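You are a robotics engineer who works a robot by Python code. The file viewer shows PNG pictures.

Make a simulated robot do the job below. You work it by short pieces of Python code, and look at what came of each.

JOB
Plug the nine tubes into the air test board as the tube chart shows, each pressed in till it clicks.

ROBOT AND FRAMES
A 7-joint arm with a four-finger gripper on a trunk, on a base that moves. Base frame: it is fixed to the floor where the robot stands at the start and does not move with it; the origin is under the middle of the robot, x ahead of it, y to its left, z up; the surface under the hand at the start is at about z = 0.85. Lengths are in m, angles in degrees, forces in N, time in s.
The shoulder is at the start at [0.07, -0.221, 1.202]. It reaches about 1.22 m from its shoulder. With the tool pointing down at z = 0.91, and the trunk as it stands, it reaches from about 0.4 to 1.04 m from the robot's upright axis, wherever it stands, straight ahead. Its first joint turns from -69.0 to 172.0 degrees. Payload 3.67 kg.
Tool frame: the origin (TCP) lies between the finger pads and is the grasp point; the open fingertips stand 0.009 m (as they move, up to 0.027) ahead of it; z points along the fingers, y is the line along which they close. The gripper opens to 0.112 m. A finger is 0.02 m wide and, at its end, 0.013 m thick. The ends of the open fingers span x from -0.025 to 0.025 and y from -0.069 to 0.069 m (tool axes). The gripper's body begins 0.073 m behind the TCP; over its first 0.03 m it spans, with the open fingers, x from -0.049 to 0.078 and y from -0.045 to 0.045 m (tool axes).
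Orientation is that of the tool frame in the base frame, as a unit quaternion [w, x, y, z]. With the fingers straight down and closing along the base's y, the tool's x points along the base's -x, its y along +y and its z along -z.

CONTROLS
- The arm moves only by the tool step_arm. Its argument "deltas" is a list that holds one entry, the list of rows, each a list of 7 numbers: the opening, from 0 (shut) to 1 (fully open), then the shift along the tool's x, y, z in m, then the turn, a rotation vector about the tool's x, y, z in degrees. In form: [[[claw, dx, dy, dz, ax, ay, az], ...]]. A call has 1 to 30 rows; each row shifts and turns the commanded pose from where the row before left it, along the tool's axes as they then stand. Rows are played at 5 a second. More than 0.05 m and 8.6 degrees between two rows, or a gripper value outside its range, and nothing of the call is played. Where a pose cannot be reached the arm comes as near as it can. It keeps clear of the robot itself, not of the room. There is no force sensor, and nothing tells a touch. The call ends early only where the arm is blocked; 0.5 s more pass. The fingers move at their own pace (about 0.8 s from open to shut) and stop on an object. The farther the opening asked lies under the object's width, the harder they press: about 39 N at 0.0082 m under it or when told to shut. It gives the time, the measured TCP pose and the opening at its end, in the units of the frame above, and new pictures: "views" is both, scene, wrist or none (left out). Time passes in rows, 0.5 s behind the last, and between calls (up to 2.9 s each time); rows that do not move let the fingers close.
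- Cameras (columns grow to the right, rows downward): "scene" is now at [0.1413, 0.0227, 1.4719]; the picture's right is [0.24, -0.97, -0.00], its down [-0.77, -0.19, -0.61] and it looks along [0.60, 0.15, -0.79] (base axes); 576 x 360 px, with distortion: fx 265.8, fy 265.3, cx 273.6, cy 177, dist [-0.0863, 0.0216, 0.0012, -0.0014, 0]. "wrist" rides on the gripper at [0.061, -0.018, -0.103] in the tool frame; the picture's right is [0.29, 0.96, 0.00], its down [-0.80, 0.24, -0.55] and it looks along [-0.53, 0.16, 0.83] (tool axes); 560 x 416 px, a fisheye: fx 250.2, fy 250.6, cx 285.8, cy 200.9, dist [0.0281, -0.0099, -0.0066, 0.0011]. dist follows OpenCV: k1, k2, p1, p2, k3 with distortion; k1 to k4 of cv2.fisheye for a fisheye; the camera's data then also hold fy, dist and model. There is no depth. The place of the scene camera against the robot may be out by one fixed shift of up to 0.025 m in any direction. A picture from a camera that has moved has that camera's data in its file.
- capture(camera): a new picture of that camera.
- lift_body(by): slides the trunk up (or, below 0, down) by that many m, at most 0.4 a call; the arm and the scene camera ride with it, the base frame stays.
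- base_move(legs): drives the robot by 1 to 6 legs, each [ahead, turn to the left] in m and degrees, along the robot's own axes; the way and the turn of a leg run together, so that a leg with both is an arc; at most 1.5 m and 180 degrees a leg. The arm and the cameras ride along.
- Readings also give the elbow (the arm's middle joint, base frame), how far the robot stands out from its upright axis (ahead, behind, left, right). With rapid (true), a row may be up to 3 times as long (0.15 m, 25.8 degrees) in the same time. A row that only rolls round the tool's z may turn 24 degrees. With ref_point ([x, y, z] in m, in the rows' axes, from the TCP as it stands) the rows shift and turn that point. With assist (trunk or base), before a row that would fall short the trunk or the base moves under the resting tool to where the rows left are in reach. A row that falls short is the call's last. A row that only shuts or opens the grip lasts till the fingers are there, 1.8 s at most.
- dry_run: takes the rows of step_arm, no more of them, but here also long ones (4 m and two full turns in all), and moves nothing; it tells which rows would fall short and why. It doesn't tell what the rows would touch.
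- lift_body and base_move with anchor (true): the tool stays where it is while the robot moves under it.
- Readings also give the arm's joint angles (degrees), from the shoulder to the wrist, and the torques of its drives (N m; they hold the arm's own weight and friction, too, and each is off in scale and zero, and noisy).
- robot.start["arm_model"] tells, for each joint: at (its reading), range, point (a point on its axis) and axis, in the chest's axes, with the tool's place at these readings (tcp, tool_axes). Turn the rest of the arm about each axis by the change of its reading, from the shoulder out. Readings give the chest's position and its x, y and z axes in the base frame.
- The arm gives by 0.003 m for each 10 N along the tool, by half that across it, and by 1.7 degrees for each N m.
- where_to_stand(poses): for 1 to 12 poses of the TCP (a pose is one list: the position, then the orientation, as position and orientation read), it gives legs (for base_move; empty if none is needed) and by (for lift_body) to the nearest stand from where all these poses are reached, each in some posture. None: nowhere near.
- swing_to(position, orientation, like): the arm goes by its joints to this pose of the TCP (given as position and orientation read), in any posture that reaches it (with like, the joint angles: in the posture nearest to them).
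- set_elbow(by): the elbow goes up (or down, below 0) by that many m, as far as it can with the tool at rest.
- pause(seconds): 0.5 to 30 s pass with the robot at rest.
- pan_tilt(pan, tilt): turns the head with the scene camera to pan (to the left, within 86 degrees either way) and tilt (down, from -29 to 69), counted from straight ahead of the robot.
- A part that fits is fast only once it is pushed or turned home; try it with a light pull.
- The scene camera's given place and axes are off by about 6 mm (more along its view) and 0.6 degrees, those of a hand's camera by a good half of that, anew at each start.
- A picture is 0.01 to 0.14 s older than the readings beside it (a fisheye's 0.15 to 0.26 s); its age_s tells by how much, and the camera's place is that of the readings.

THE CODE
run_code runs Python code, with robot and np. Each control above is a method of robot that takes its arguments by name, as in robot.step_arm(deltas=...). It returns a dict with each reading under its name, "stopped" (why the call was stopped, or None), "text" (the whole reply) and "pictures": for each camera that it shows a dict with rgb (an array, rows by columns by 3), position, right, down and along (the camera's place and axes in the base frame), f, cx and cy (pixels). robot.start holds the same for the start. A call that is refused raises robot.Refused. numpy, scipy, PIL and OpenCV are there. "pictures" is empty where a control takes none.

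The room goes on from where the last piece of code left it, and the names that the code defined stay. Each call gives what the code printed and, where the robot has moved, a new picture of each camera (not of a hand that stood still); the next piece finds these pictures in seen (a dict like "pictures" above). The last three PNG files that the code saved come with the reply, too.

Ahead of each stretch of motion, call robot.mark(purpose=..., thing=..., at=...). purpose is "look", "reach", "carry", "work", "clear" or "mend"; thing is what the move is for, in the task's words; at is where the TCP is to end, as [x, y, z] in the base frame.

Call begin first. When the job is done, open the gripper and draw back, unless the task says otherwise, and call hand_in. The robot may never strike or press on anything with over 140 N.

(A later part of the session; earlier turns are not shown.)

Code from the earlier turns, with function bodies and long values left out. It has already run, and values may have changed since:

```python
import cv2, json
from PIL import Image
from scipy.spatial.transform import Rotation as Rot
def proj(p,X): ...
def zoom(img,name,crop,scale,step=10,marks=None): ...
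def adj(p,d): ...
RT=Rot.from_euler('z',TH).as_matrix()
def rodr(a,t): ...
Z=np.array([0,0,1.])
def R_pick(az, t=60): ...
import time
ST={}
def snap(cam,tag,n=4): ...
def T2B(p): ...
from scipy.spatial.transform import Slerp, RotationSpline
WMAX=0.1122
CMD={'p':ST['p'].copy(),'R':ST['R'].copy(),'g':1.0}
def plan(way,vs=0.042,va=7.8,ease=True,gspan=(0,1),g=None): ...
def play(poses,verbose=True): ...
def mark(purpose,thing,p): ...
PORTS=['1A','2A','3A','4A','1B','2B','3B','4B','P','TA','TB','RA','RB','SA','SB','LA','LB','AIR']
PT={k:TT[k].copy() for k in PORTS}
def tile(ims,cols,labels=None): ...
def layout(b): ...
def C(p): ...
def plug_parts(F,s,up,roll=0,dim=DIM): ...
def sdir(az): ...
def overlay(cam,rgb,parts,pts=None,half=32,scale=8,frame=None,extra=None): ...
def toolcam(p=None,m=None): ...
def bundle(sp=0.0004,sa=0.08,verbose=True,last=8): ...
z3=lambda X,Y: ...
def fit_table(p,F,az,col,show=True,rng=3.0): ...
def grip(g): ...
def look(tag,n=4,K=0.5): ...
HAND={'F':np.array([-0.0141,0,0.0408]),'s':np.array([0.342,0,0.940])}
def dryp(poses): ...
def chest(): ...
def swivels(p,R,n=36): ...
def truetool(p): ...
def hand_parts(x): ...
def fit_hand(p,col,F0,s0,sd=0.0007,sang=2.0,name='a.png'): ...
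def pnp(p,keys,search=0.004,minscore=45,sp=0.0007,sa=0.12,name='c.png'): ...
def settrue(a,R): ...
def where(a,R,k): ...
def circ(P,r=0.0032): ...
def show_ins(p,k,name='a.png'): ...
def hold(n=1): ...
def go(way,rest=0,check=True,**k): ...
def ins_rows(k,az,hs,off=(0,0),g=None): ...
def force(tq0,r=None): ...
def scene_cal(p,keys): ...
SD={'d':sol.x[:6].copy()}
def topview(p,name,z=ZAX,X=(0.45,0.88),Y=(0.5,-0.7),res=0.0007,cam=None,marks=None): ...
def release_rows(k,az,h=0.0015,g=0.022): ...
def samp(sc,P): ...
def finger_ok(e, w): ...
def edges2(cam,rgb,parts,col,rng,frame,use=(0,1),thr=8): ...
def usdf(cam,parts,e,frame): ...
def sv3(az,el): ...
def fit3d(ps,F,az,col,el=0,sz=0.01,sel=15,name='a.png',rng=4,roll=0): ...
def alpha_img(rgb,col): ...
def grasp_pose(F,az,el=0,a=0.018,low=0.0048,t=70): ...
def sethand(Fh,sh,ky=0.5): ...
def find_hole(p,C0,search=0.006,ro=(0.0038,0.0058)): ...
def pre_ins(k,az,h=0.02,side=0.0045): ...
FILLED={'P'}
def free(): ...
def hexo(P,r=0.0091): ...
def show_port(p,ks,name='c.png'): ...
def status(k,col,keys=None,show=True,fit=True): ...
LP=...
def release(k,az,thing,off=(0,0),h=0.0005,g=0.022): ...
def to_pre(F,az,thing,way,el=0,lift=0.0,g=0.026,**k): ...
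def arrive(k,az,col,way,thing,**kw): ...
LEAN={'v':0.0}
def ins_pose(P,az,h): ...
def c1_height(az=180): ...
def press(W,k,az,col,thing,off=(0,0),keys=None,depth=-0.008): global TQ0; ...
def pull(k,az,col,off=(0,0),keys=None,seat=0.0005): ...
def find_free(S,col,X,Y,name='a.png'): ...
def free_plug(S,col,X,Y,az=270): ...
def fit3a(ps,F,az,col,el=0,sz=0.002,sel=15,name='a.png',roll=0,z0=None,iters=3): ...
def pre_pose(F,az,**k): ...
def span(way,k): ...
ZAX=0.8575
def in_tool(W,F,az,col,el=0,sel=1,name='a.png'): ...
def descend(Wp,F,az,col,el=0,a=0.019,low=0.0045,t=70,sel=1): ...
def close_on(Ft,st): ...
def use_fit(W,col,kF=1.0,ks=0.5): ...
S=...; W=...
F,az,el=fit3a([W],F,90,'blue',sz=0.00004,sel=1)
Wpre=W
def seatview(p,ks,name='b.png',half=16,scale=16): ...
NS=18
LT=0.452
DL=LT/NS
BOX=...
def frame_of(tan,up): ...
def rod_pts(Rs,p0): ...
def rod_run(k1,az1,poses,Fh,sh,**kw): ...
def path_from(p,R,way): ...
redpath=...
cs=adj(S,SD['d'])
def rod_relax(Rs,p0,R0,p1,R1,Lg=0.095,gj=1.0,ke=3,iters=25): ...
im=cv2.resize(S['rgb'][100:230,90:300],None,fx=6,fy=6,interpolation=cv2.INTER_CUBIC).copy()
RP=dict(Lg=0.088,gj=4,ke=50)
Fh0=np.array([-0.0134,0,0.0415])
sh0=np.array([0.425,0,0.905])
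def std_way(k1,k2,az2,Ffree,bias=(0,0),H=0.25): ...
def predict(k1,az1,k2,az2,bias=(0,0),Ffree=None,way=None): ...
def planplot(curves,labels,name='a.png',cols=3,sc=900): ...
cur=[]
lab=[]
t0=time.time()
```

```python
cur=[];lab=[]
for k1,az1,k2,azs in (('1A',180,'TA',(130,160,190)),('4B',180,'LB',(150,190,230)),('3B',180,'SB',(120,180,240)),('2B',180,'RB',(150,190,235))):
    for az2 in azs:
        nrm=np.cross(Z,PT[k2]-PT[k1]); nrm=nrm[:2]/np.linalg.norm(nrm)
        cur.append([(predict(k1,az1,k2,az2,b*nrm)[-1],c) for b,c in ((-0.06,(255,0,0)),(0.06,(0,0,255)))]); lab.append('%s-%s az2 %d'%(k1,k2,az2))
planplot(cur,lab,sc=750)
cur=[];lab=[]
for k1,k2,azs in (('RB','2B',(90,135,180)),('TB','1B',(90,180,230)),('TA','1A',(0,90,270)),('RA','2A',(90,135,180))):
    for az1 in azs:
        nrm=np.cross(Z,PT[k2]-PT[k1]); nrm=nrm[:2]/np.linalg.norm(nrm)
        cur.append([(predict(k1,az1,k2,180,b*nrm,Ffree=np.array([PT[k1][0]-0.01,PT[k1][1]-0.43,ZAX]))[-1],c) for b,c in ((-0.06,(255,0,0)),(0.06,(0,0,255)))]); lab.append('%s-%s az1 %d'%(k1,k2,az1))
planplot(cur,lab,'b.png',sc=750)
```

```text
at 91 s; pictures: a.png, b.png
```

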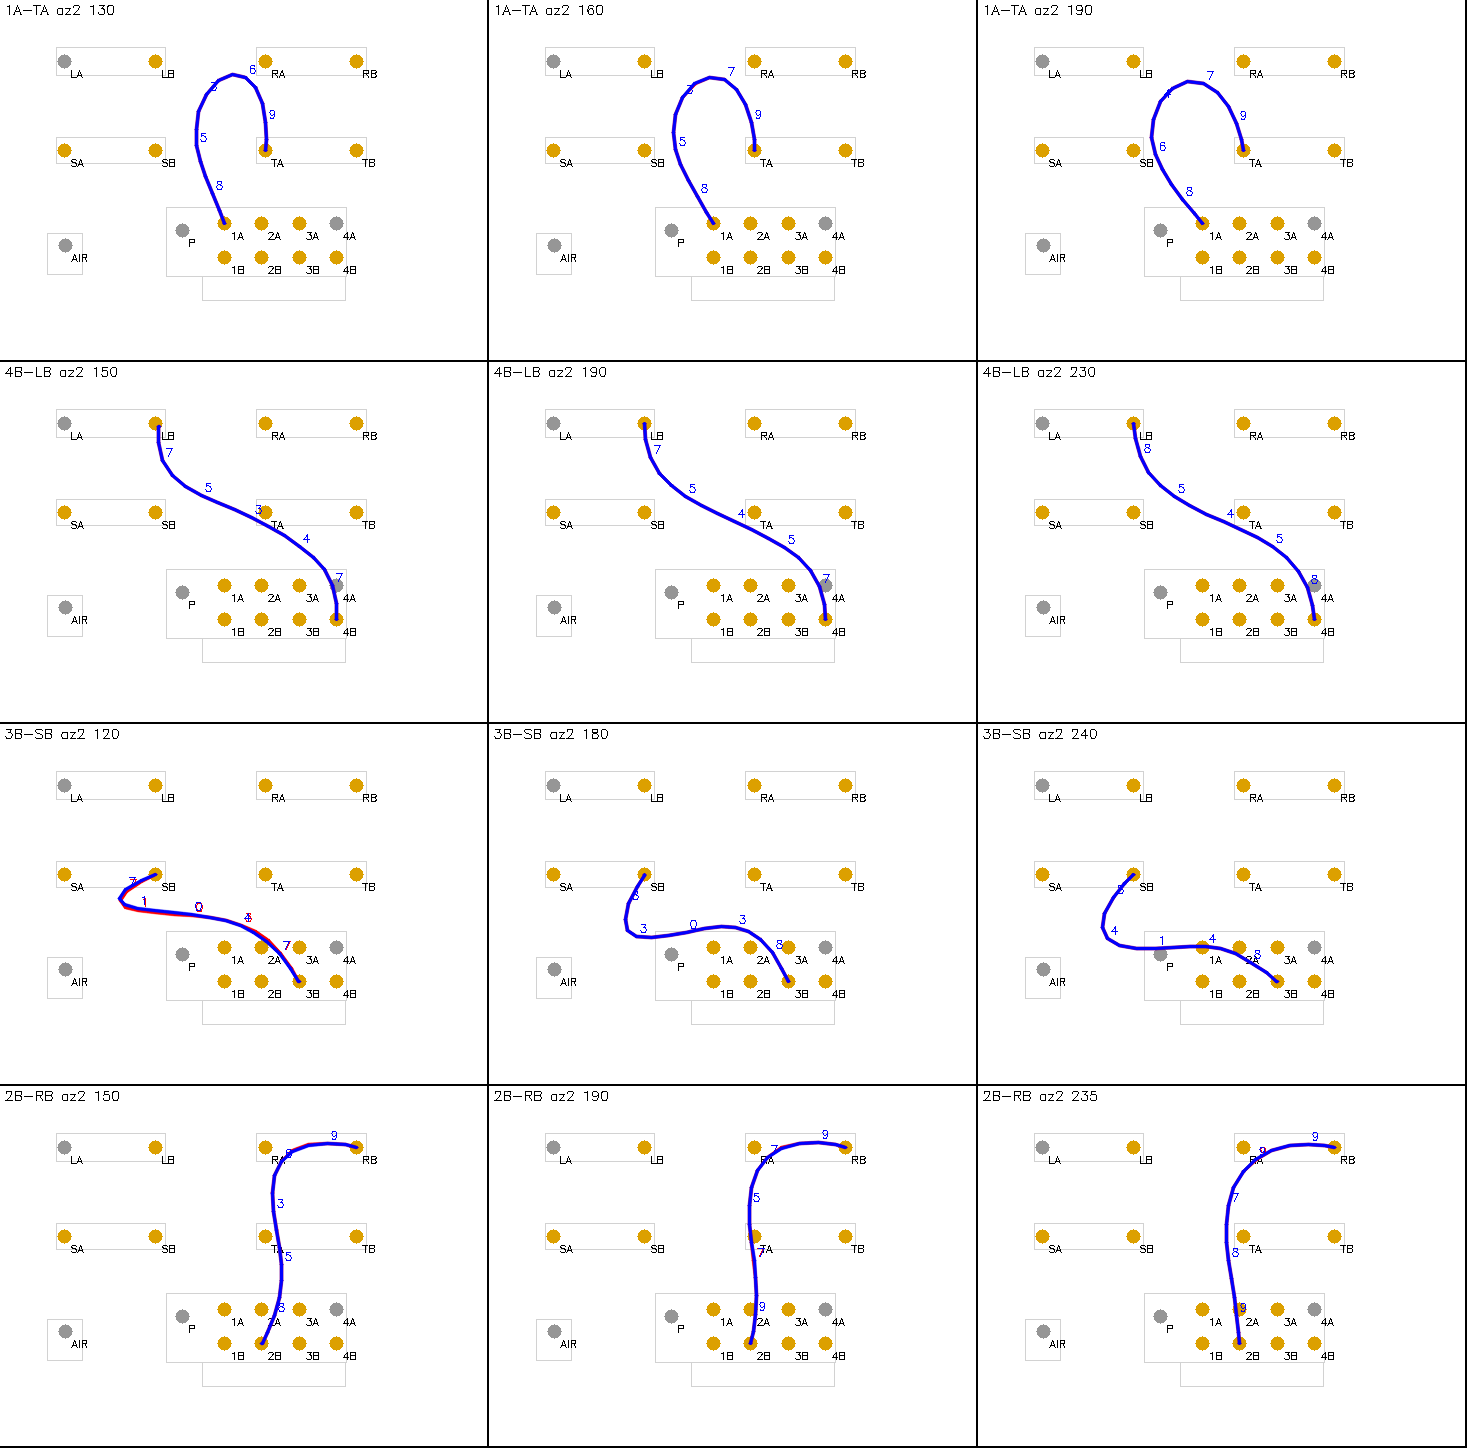

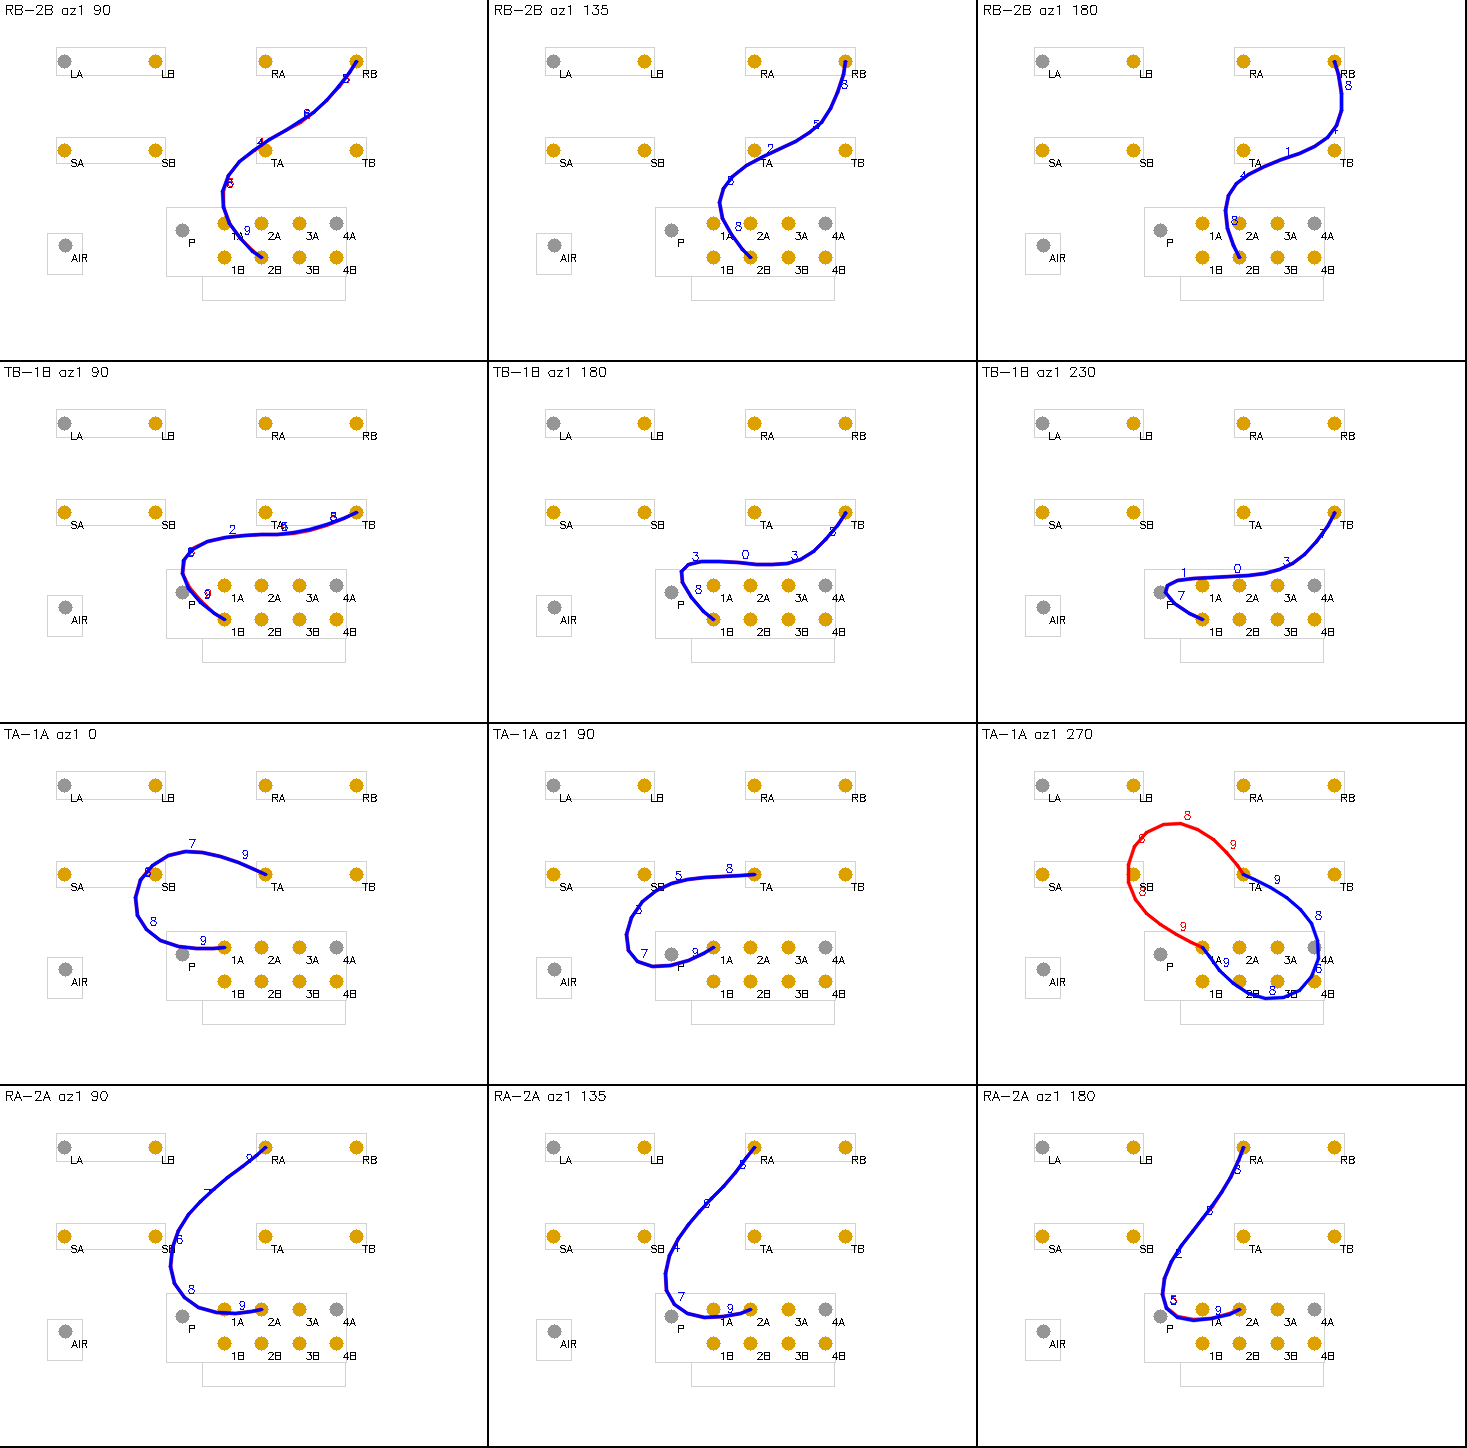

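```python
Wg,Ft,st=descend(Wpre,F,az,'blue',a=0.019)
close_on(Ft,st); p0=CMD['p']@RT
LEAN['v']=0; LEAN['v']=float(np.clip((0.8-c1_height()[2])/0.73,1.0,3.0)); print('lean',LEAN['v'],c1_height())
W,S=arrive('3A',180,'blue',[(p0+[-0.002,0.005,0.03],R_pick(92,66)),(np.array([0.625,-0.07,0.985]),R_pick(120,32)),(np.array([0.56,0.045,1.015]),R_pick(163,-6)),(np.array([0.56,0.098,0.985]),R_pick(179,-17))],'blue tube',side=0.001)
```

```text
t 92.2 rows 6 tcp [ 0.6663 -0.1468  0.8857] err mm [ 1.2 -0.5 -0. ] deg [0.27 0.17 0.05] w 0.0222 q [103.1, 74.7, 40.3, 103.6, 6.1, -41.4, 56.5] chest z 1.2426  
  mean tcp [ 0.6668 -0.1456  0.8856] err [ 1.6  0.6 -0.2] [0.3  0.21 0.  ]
  plug blue [ 0.6656 -0.1112  0.8575] az,el,roll [90.2  0.2 -5.9] rms 0.075
  F in tool [-0.0149  0.0002  0.042 ] s [0.34  0.003 0.94 ] C0 z 0.853
t 92.8 rows 1 tcp [ 0.6659 -0.147   0.8863] err mm [ 0.7 -0.7  0.6] deg [0.27 0.17 0.05] w 0.0151 q [103.1, 74.7, 40.3, 103.7, 6.1, -41.4, 56.5] chest z 1.2426  
lean 1.0 [-42.50480061   0.1          1.3066131 ]
t 97.3 rows 20 tcp [0.5768 0.1004 0.9661] err mm [ 1.9 -0.5  3. ] deg [ 0.21  0.09 -0.18] w 0.0151 q [141.1, -2.1, 17.4, 126.3, -93.4, -18.8, 122.1] chest z 1.2391  
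  mean tcp [0.5765 0.1008 0.9657] err [ 1.6 -0.2  2.6] [ 0.23  0.07 -0.18]
  pnp ['1A', '1B', '2B', '3B', '4B', 'TB'] d [-1.8  0.1  0.4] [-0.   -0.13  0.07] max 0.12
  pin off 3A: [-0.1 -0.9] mm, face height 23.2 mm, lean [-0.9  0.2] deg
  in hand F [-0.0156 -0.0004  0.0416] pitch,yaw,roll [20.1 -0.3  0.2] tip [-0.0125 -0.0004  0.0501] n 38 rms 0.36
at 97 s; pictures: scene, wrist, a.png, c.png, sc.png
```

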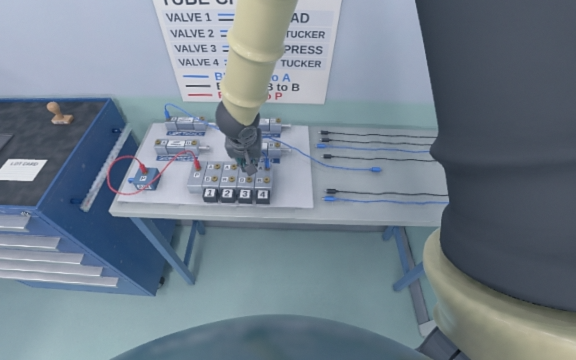

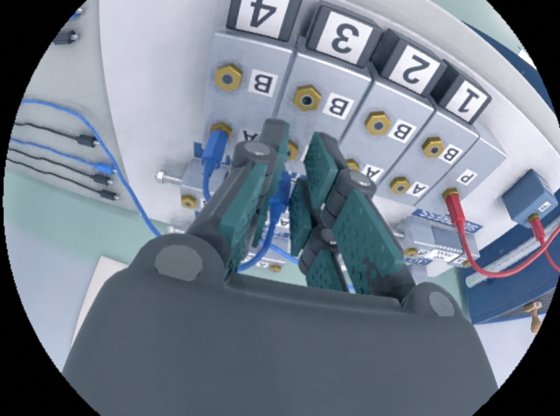

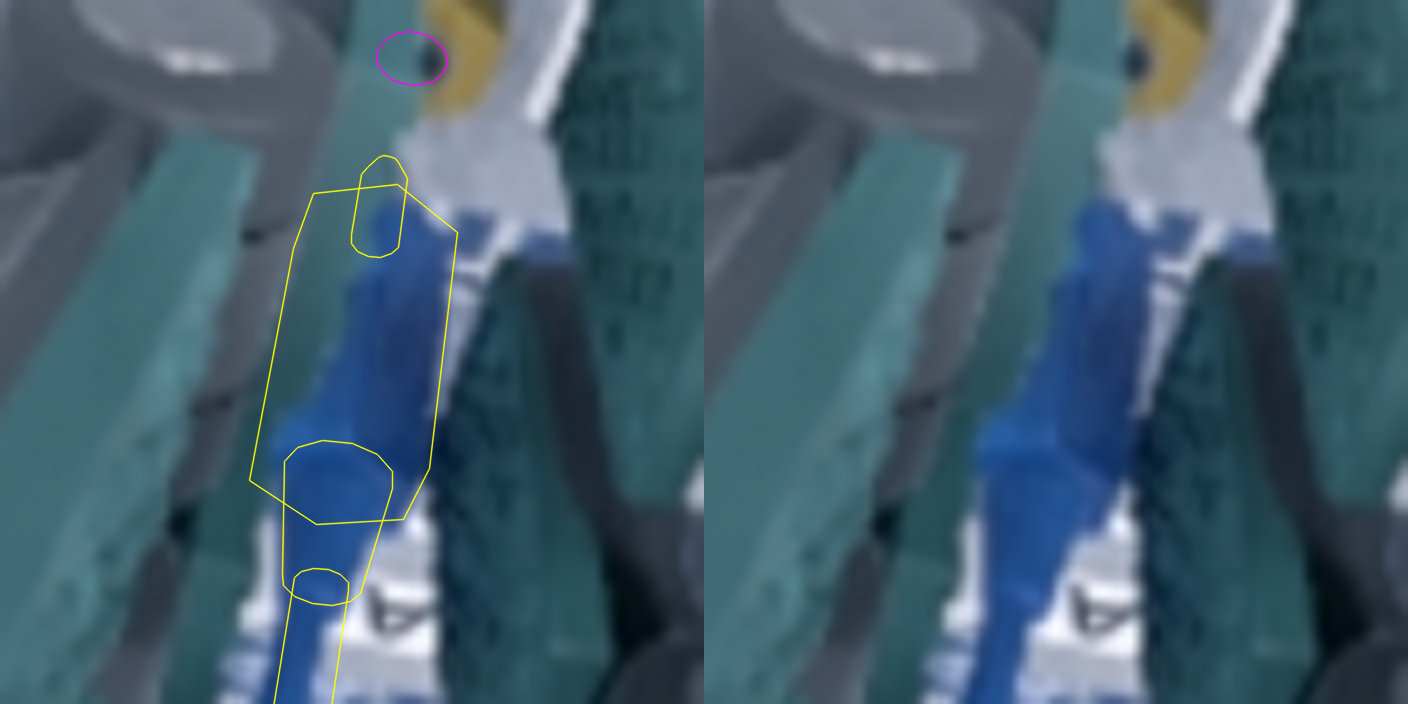

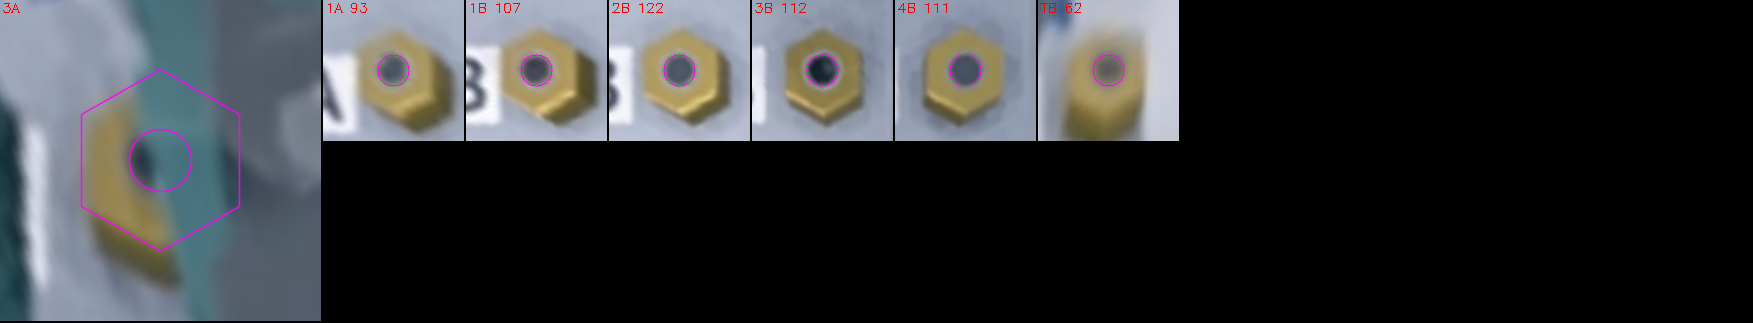

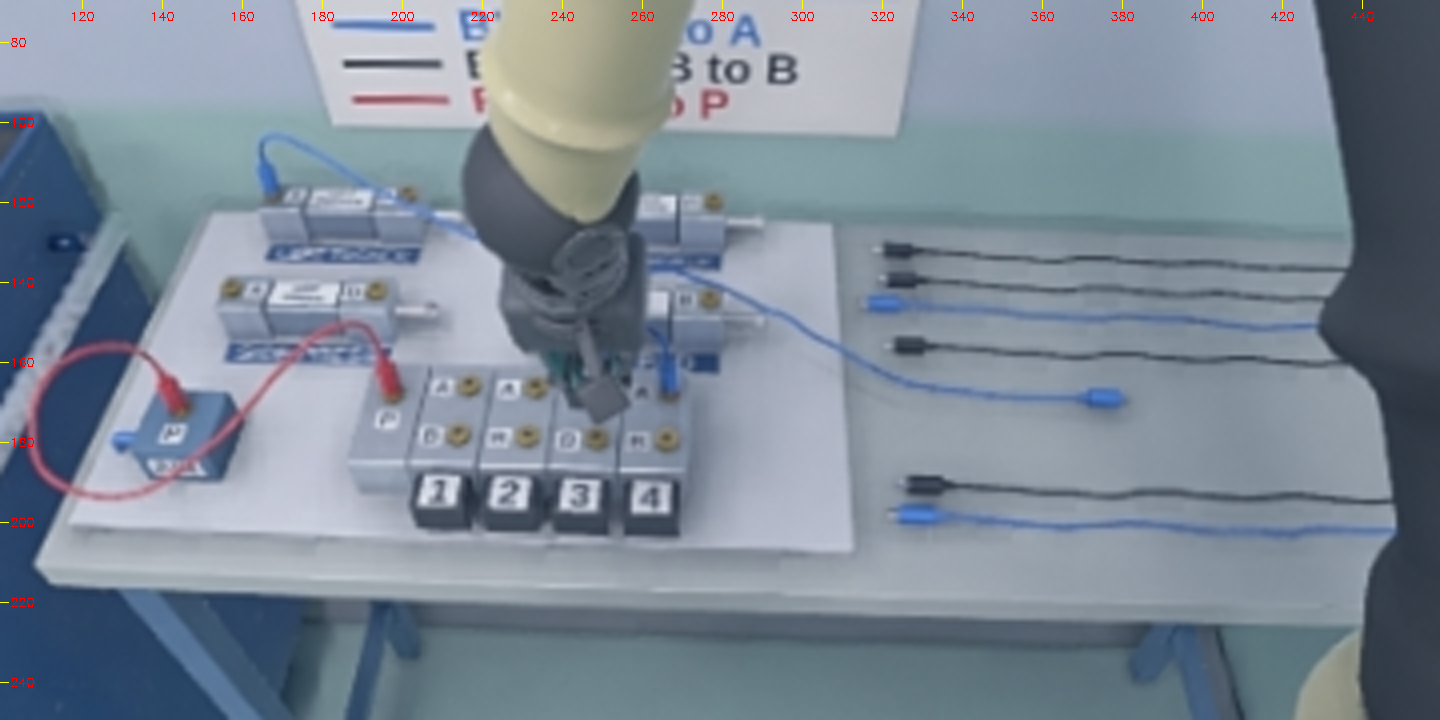

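```python
use_fit(W,'blue',kF=0.8)
d=press(W,'3A',180,'blue','blue tube')
if d[2]<3: d=pull('3A',180,'blue',seat=d[2]*1e-3)
S=snap('scene','3A in'); im=np.array(Image.open('a.png')); Image.fromarray(im).save('b.png')
F,az=free_plug(S,'blue',(0.60,0.68),(-0.22,-0.42))
```

```text
in hand F [-0.0156 -0.0004  0.0416] pitch,yaw,roll [20.1 -0.3  0.2] tip [-0.0125 -0.0004  0.0501] n 38 rms 0.36
t 99.6 rows 11 tcp [0.5742 0.1018 0.9432] err mm [-0.1 -0.3  8.6] deg [-0.13 -1.42 -0.02] w 0.0151 q [137.8, -1.7, 18.1, 126.2, -104.4, -21.6, 132.4] chest z 1.2395  
  mean tcp [0.5744 0.1016 0.9426] err [ 0.  -0.5  8. ] [-0.06 -1.41  0.02]
  pnp ['1A', '1B', '2B', '3B', '4B', 'TB'] d [-0.9  0.1  0. ] [ 0.03 -0.06  0.12] max 0.09
  >> face off 3A: [ 0.1 -0.1  0.9] mm  force 19.1
t 100.7 rows 5 tcp [0.5755 0.1011 0.9443] err mm [ 1.1 -0.9 -2.6] deg [-0.02  0.1   0.17] w 0.0151 q [138.4, -2.2, 17.4, 125.9, -100.0, -19.5, 128.2] chest z 1.2413  
  mean tcp [0.5756 0.1012 0.943 ] err [ 1.2 -0.8 -3.9] [0.   0.14 0.17]
  pnp ['1A', '1B', '2B', '3B', '4B', 'TB'] d [-1.2  0.3  0.5] [ 0.06 -0.1   0.08] max 0.11
  >> face off 3A: [ 0.2 -0.1  1.1] mm  force -7.5
  plug blue [ 0.6493 -0.3061  0.8575] az,el,roll [271.4   0.   -0.4] rms 0.164
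at 101 s; pictures: scene, wrist, b.png, a.png
```

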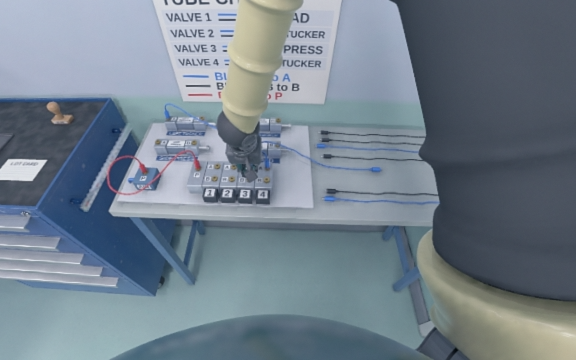

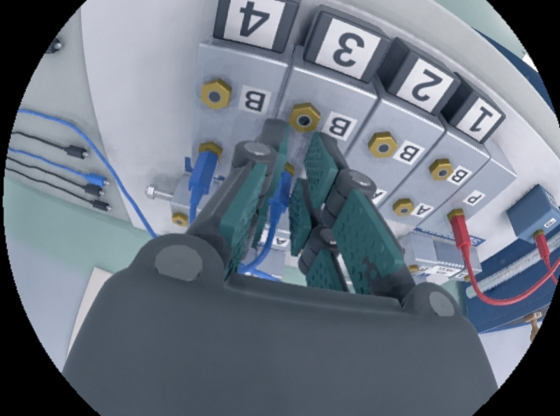

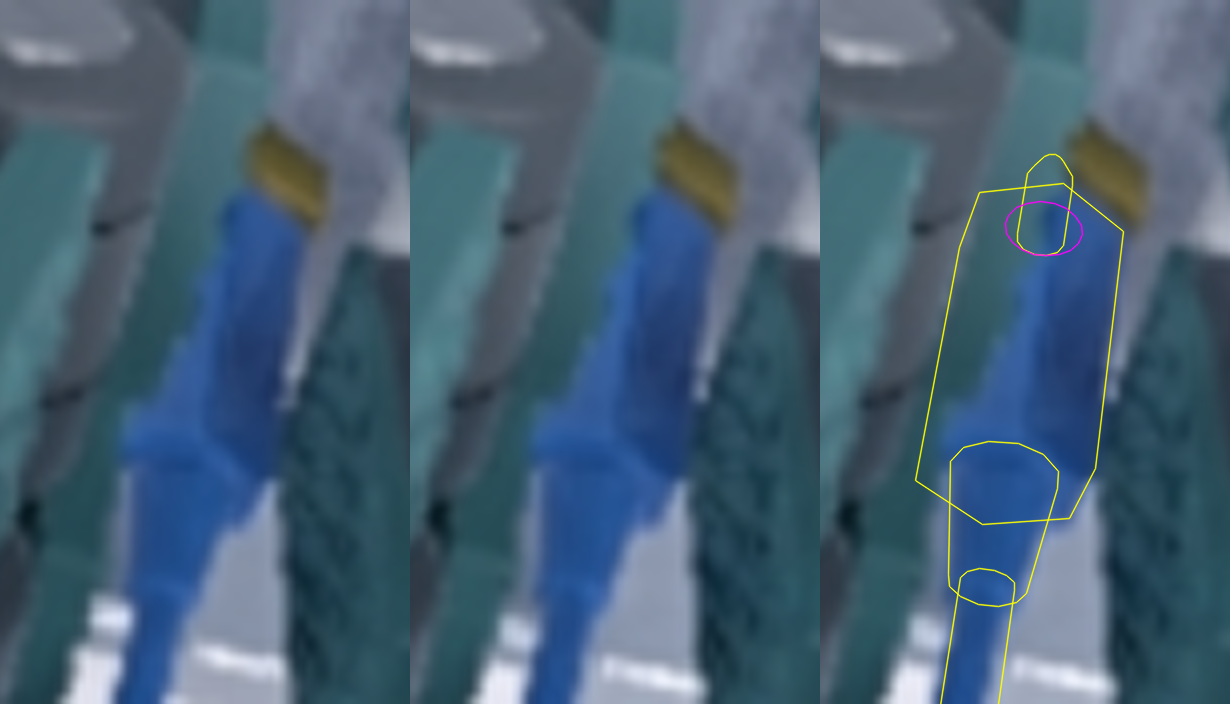

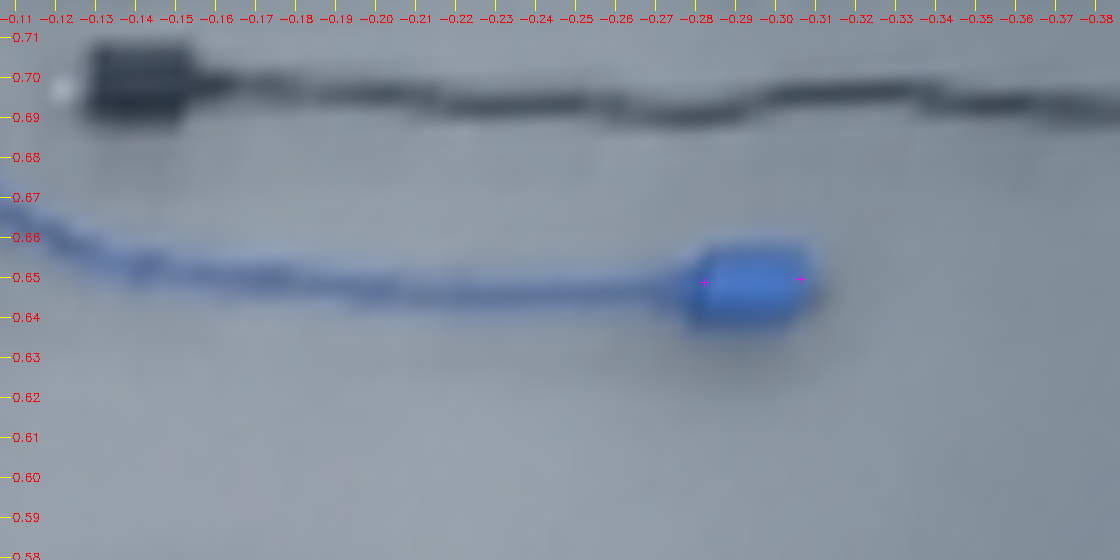

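```python
w0=release('3A',180,'blue tube',h=0.001)
az=272; F=F+[0.002,-0.002,0]
W,S=to_pre(F,az,'blue tube',[w0,(np.array([0.535,0.085,1.025]),R_pick(188,-9)),(np.array([0.565,-0.07,1.05]),R_pick(228,24)),(np.array([0.635,-0.2,0.98]),R_pick(262,55))],t=65)
F,az,el=fit3a([W],F,az,'blue',sz=0.00004,sel=1); Wpre=W
```

```text
t 101.5 rows 1 tcp [0.5751 0.1015 0.9427] err mm [ 0.8 -0.5 -0.9] deg [0.01 0.21 0.18] w 0.0218 q [138.2, -2.2, 17.4, 125.8, -100.2, -19.5, 128.3] chest z 1.2414  
t 105.7 rows 20 tcp [ 0.6519 -0.2503  0.9156] err mm [ 0.7 -1.4  0.2] deg [ 0.08 -0.12 -0.11] w 0.0262 q [119.5, 20.0, 11.1, 110.7, -86.1, -84.9, -7.5] chest z 1.2413  
  mean tcp [ 0.6521 -0.2504  0.9147] err [ 0.9 -1.4 -0.7] [ 0.1  -0.1  -0.13]
  plug blue [ 0.6517 -0.3084  0.8575] az,el,roll [ 2.706e+02  2.000e-01 -6.200e+00] rms 0.062
at 106 s; pictures: scene, wrist, a.png
```

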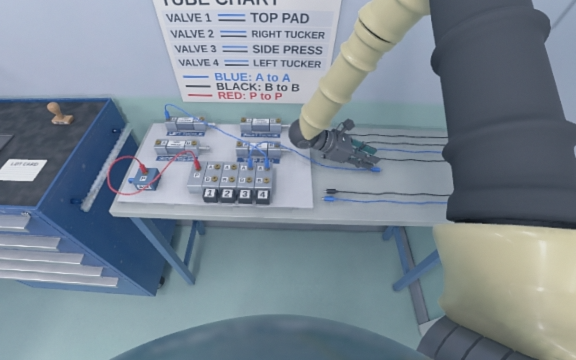

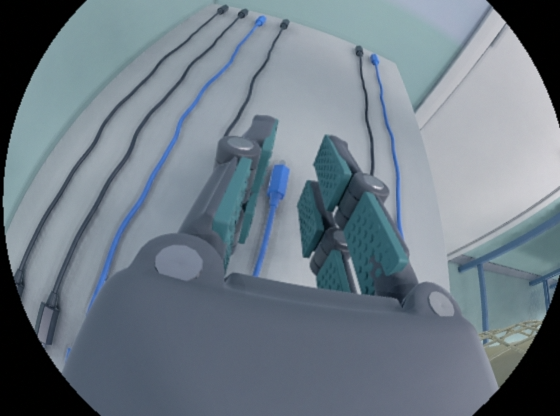

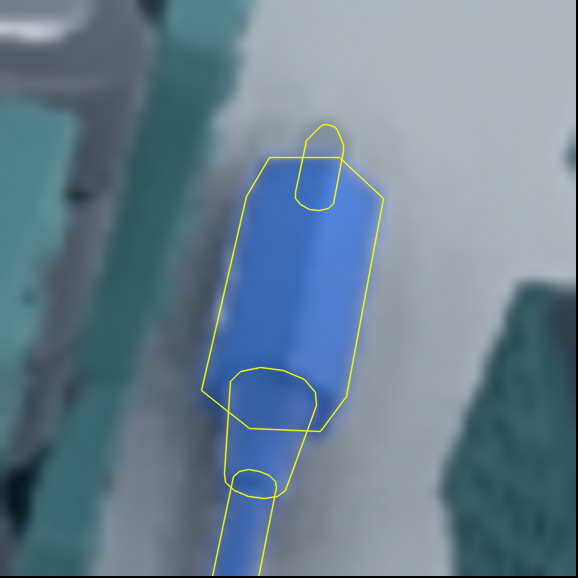

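```python
Wg,Ft,st=descend(Wpre,F,az,'blue',t=66,a=0.018)
close_on(Ft,st); p0=CMD['p']@RT; LEAN['v']=1.0
way=[(p0+[0,0.012,0.035],R_pick(269,60)),(np.array([0.635,-0.16,1.07]),R_pick(255,30)),(np.array([0.625,0.08,1.19]),R_pick(228,-3)),(np.array([0.655,0.30,1.13]),R_pick(205,-20)),(np.array([0.672,0.39,1.02]),R_pick(200,-23))]
print(span(way+[pre_ins('SA',200)],'3A').max())
W,S=arrive('SA',200,'blue',way,'blue tube',side=0.004)
```

```text
t 107.0 rows 6 tcp [ 0.6523 -0.2752  0.8868] err mm [ 0.9  0.7 -0. ] deg [-0.13 -0.11  0.18] w 0.0215 q [116.6, 20.9, 9.5, 109.1, -87.3, -84.1, -6.3] chest z 1.2402  
  mean tcp [ 0.653  -0.2754  0.8866] err [ 1.6  0.5 -0.3] [-0.1  -0.1   0.16]
  plug blue [ 0.6524 -0.3089  0.8575] az,el,roll [270.3   0.3  -4. ] rms 0.067
  F in tool [-0.0132  0.0003  0.0423] s [0.41  0.007 0.912] C0 z 0.8529
t 107.6 rows 1 tcp [ 0.6521 -0.275   0.8873] err mm [0.7 0.9 0.5] deg [ 0.12 -0.03  0.09] w 0.0152 q [116.7, 20.9, 9.5, 109.2, -87.3, -84.1, -6.3] chest z 1.2402  
0.378
t 112.9 rows 26 tcp [0.6717 0.4021 0.9625] err mm [-2.2  1.3  0.5] deg [-0.19  0.33  0.51] w 0.0152 q [127.4, -15.4, 27.3, 89.5, -56.8, -26.2, 72.8] chest z 1.2401  
  mean tcp [0.6716 0.4026 0.9607] err [-2.3  1.7 -1.3] [-0.2   0.26  0.46]
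  pnp ['SA', 'SB', 'LB'] d [-1.  -2.6  0. ] [ 0.09 -0.06  0.03] max 0.37
  pin off SA: [-2.2 -4.4] mm, face height 18.8 mm, lean [-1.1 -0.5] deg
  in hand F [-0.0129 -0.0004  0.0423] pitch,yaw,roll [24.6 -0.6  2. ] tip [-0.0092 -0.0005  0.0505] n 45 rms 0.25
at 113 s; pictures: scene, wrist, a.png, c.png, sc.png
```

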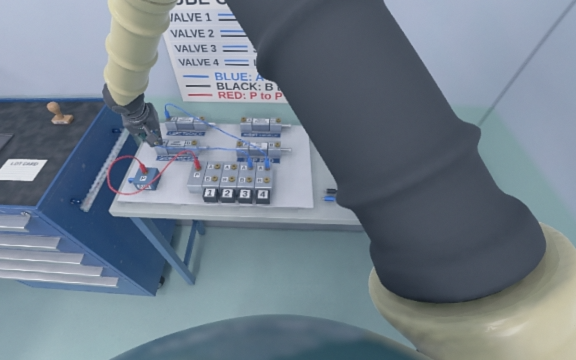

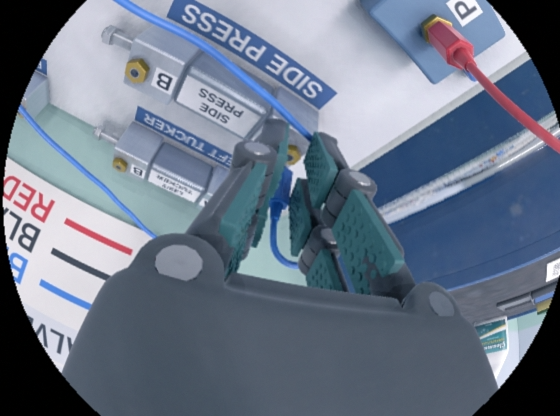

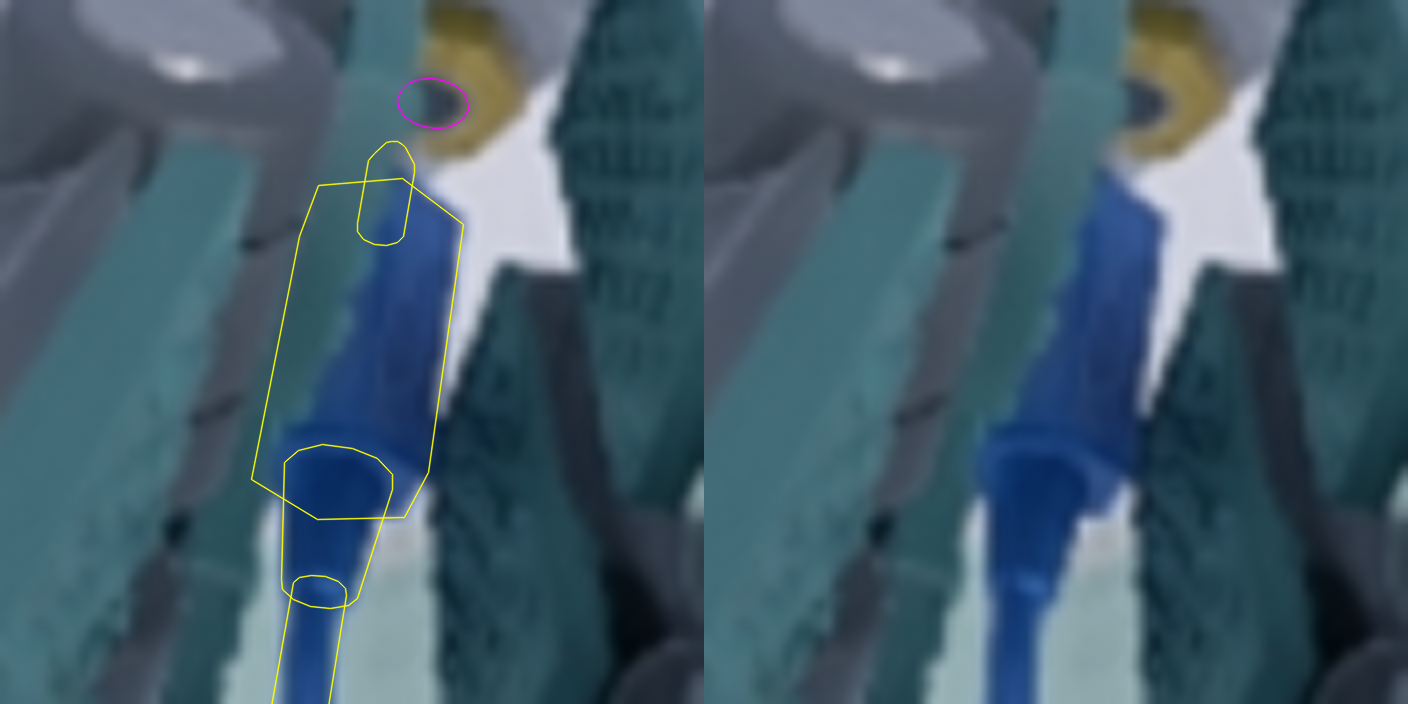

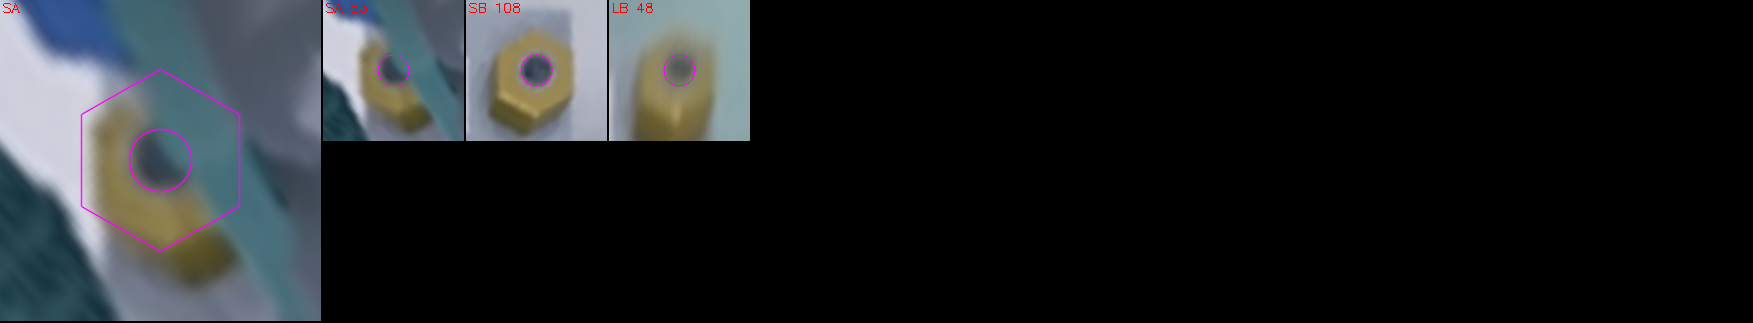

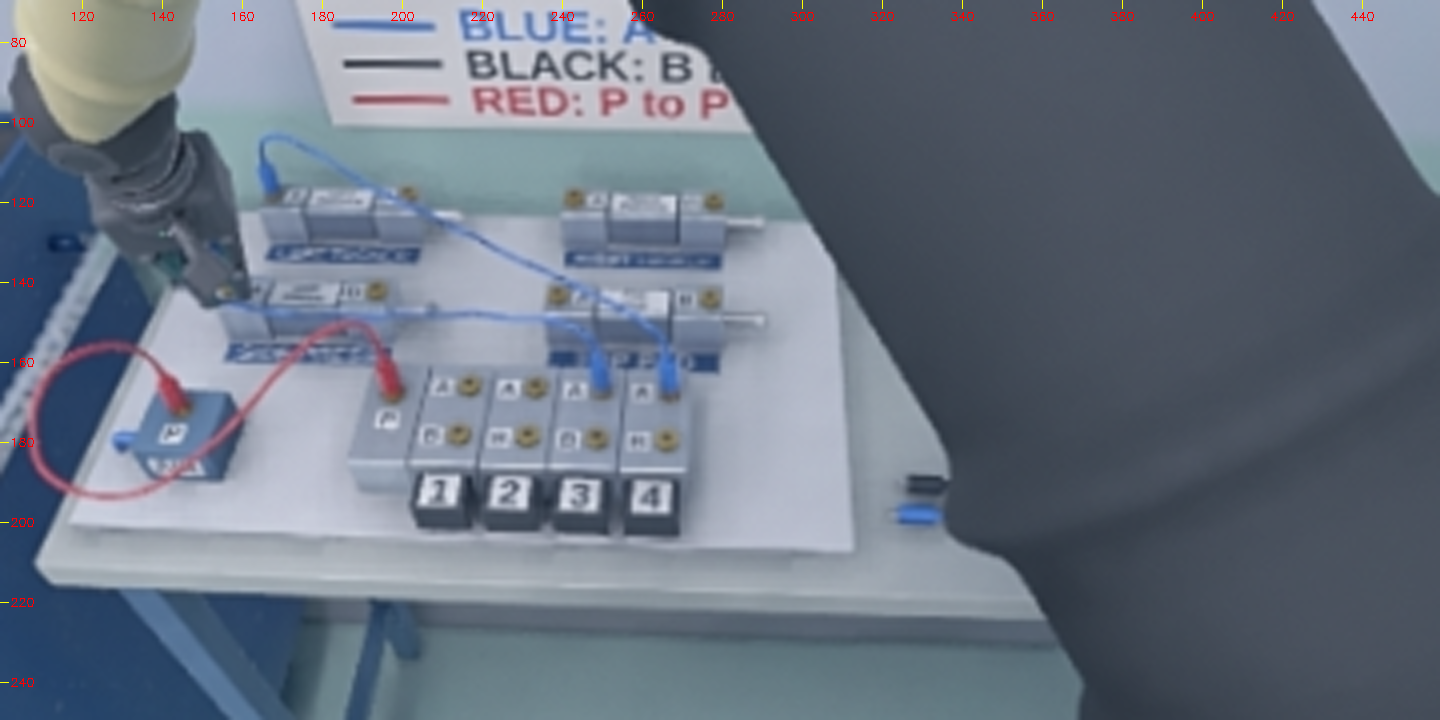

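```python
a,R=pnp(W,['SB','LB'],minscore=40,search=0.006,sp=0.002); where(a,R,'SA'); show_port(W,['SA'])
use_fit(W,'blue',kF=0.8)
settrue(*truetool(W)); t=dryp(ins_rows('SA',200,[0.015,0.008,-0.008])); print(t); assert t=='every row is in reach'
d=press(W,'SA',200,'blue','blue tube',keys=['SB','LB'])
if d[2]<3: d=pull('SA',200,'blue',seat=d[2]*1e-3,keys=['SB','LB'])
```

```text
pnp ['SB', 'LB'] d [-1.9 -2.1  0.9] [-0.01  0.02  0.06] max 0.06
  pin off SA: [-3.2 -4. ] mm, face height 19.4 mm, lean [-1.2 -0.6] deg
  in hand F [-0.0129 -0.0004  0.0423] pitch,yaw,roll [24.6 -0.6  2. ] tip [-0.0092 -0.0005  0.0505] n 45 rms 0.25
every row is in reach
t 115.2 rows 11 tcp [0.6737 0.4071 0.9419] err mm [1.1 2.5 7.8] deg [ 0.51 -1.04 -0.46] w 0.0152 q [124.4, -14.4, 28.8, 88.9, -67.0, -27.1, 81.8] chest z 1.2413  
  mean tcp [0.6743 0.407  0.9419] err [1.7 2.3 7.8] [ 0.56 -1.08 -0.46]
  pnp ['SB'] d [-1.3 -2.9  0.2] [-0.02  0.01 -0.02] max 0.01
  >> face off SA: [ 1.2 -0.5  0.6] mm  force 15.8
t 116.3 rows 5 tcp [0.6744 0.4072 0.943 ] err mm [ 1.9  2.6 -3.1] deg [-0.09  0.31 -0.51] w 0.0152 q [123.9, -13.1, 30.1, 88.4, -65.4, -28.9, 79.2] chest z 1.2405  
  mean tcp [0.6751 0.4068 0.9425] err [ 2.5  2.2 -3.6] [-0.06  0.28 -0.46]
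  pnp ['SB', 'LB'] d [-2.5 -1.9  1.4] [-0.02 -0.    0.06] max 0.04
  >> face off SA: [-0.1  0.1  1.6] mm  force -7.8
at 116 s; pictures: scene, wrist, c.png, a.png
```

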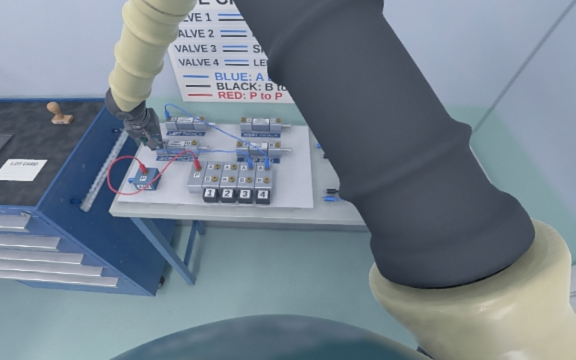

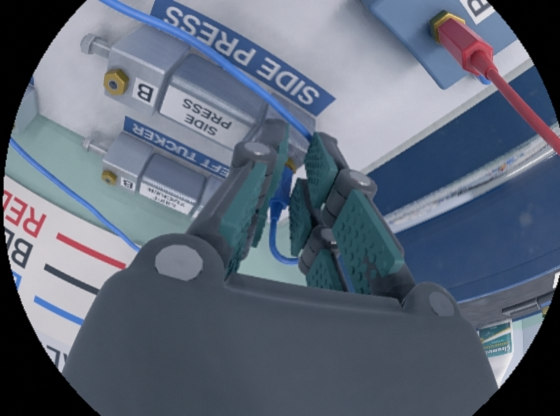

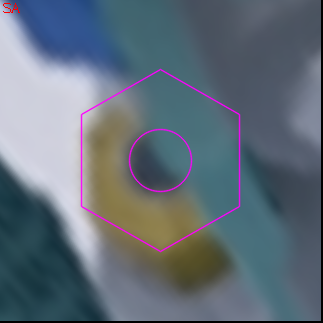

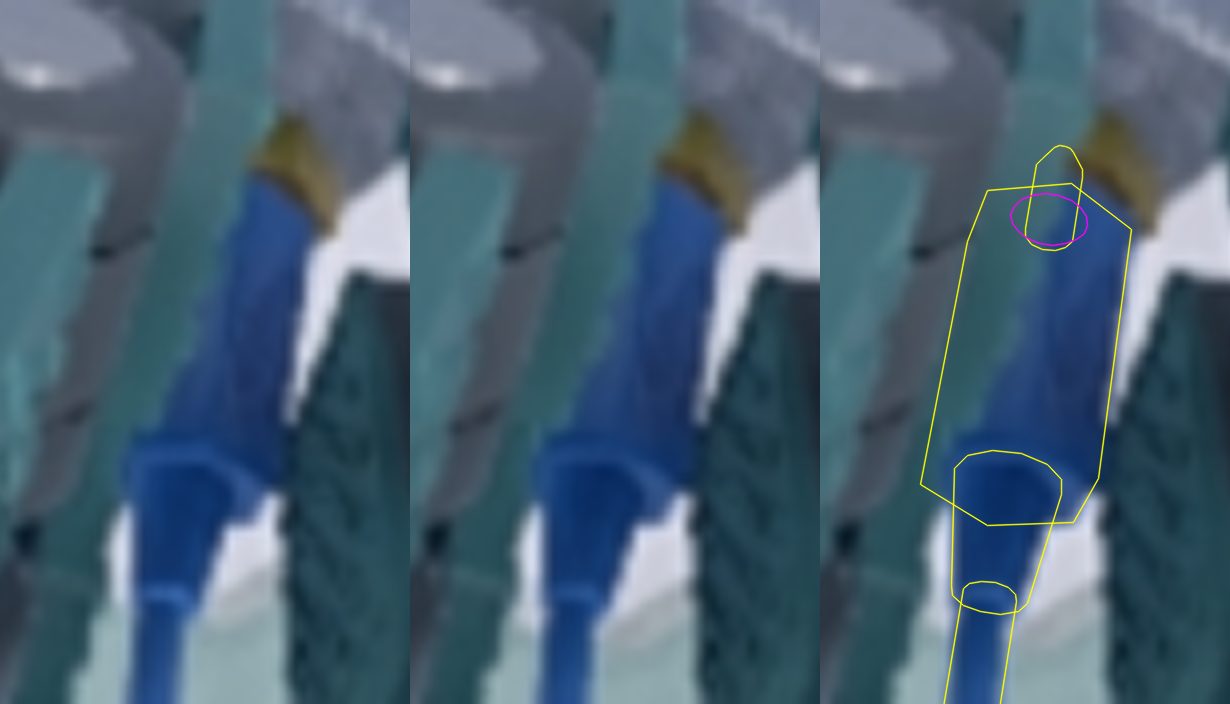

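```python
def release(k,az,thing,off=(0,0),h=0.0005,g=0.022,back=0.012,up=0.06):
    a,R=ins_pose(PT[k]+np.array([off[0],off[1],0]),az,h); out=a+back*sdir(az)-up*R[:,2]
    mark('clear',thing,out)
    play([(g/WMAX,T2B(a),RT@R)])
    e=(np.array(ST['r']['position'])-CMD['p']); CMD['p']=CMD['p']+e; FILLED.add(k)
    return out+e@RT,R
w0=release('SA',200,'blue tube',h=0.001,back=0.004,up=0.085)
F=np.array([*LP['b4'],ZAX])
W,S=to_pre(F,90,'blue tube',[w0,(np.array([0.65,0.33,1.095]),R_pick(188,-12)),(np.array([0.69,0.14,1.11]),R_pick(155,10)),(np.array([0.73,-0.04,1.055]),R_pick(120,38)),(np.array([0.743,-0.15,0.965]),R_pick(97,61))],g=0.025)
a,R=pnp(W,['4B','TB','RB'],minscore=12,sp=0.001)
F,az,el=fit3a([W],F,90,'blue',sz=0.00004,sel=1); Wpre=W
zoom(S['rgb'],'sc.png',(100,70,460,250),4,20)
```

```text
t 117.1 rows 1 tcp [0.6738 0.4065 0.9432] err mm [1.3 1.9 0.1] deg [-0.13 -0.16 -0.51] w 0.0217 q [124.0, -13.6, 29.6, 88.4, -65.7, -28.5, 79.7] chest z 1.2407  
t 122.2 rows 24 tcp [ 0.7407 -0.1739  0.9107] err mm [-2.3 -0.8 -1. ] deg [-0.01 -0.13 -0.43] w 0.0248 q [106.1, 70.7, 39.1, 93.8, 8.0, -48.5, 59.3] chest z 1.2399  
  mean tcp [ 0.7414 -0.1737  0.9111] err [-1.6 -0.7 -0.6] [-0.01 -0.08 -0.4 ]
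  drop TB 1.11
  pnp ['4B', 'RB'] d [-0.9 -2.1 -0.8] [-0.08  0.02  0.04] max 0.03
  plug blue [ 0.7482 -0.111   0.8575] az,el,roll [89.5  0.2 -5.1] rms 0.064
at 122 s; pictures: scene, wrist, c.png, a.png, sc.png
```

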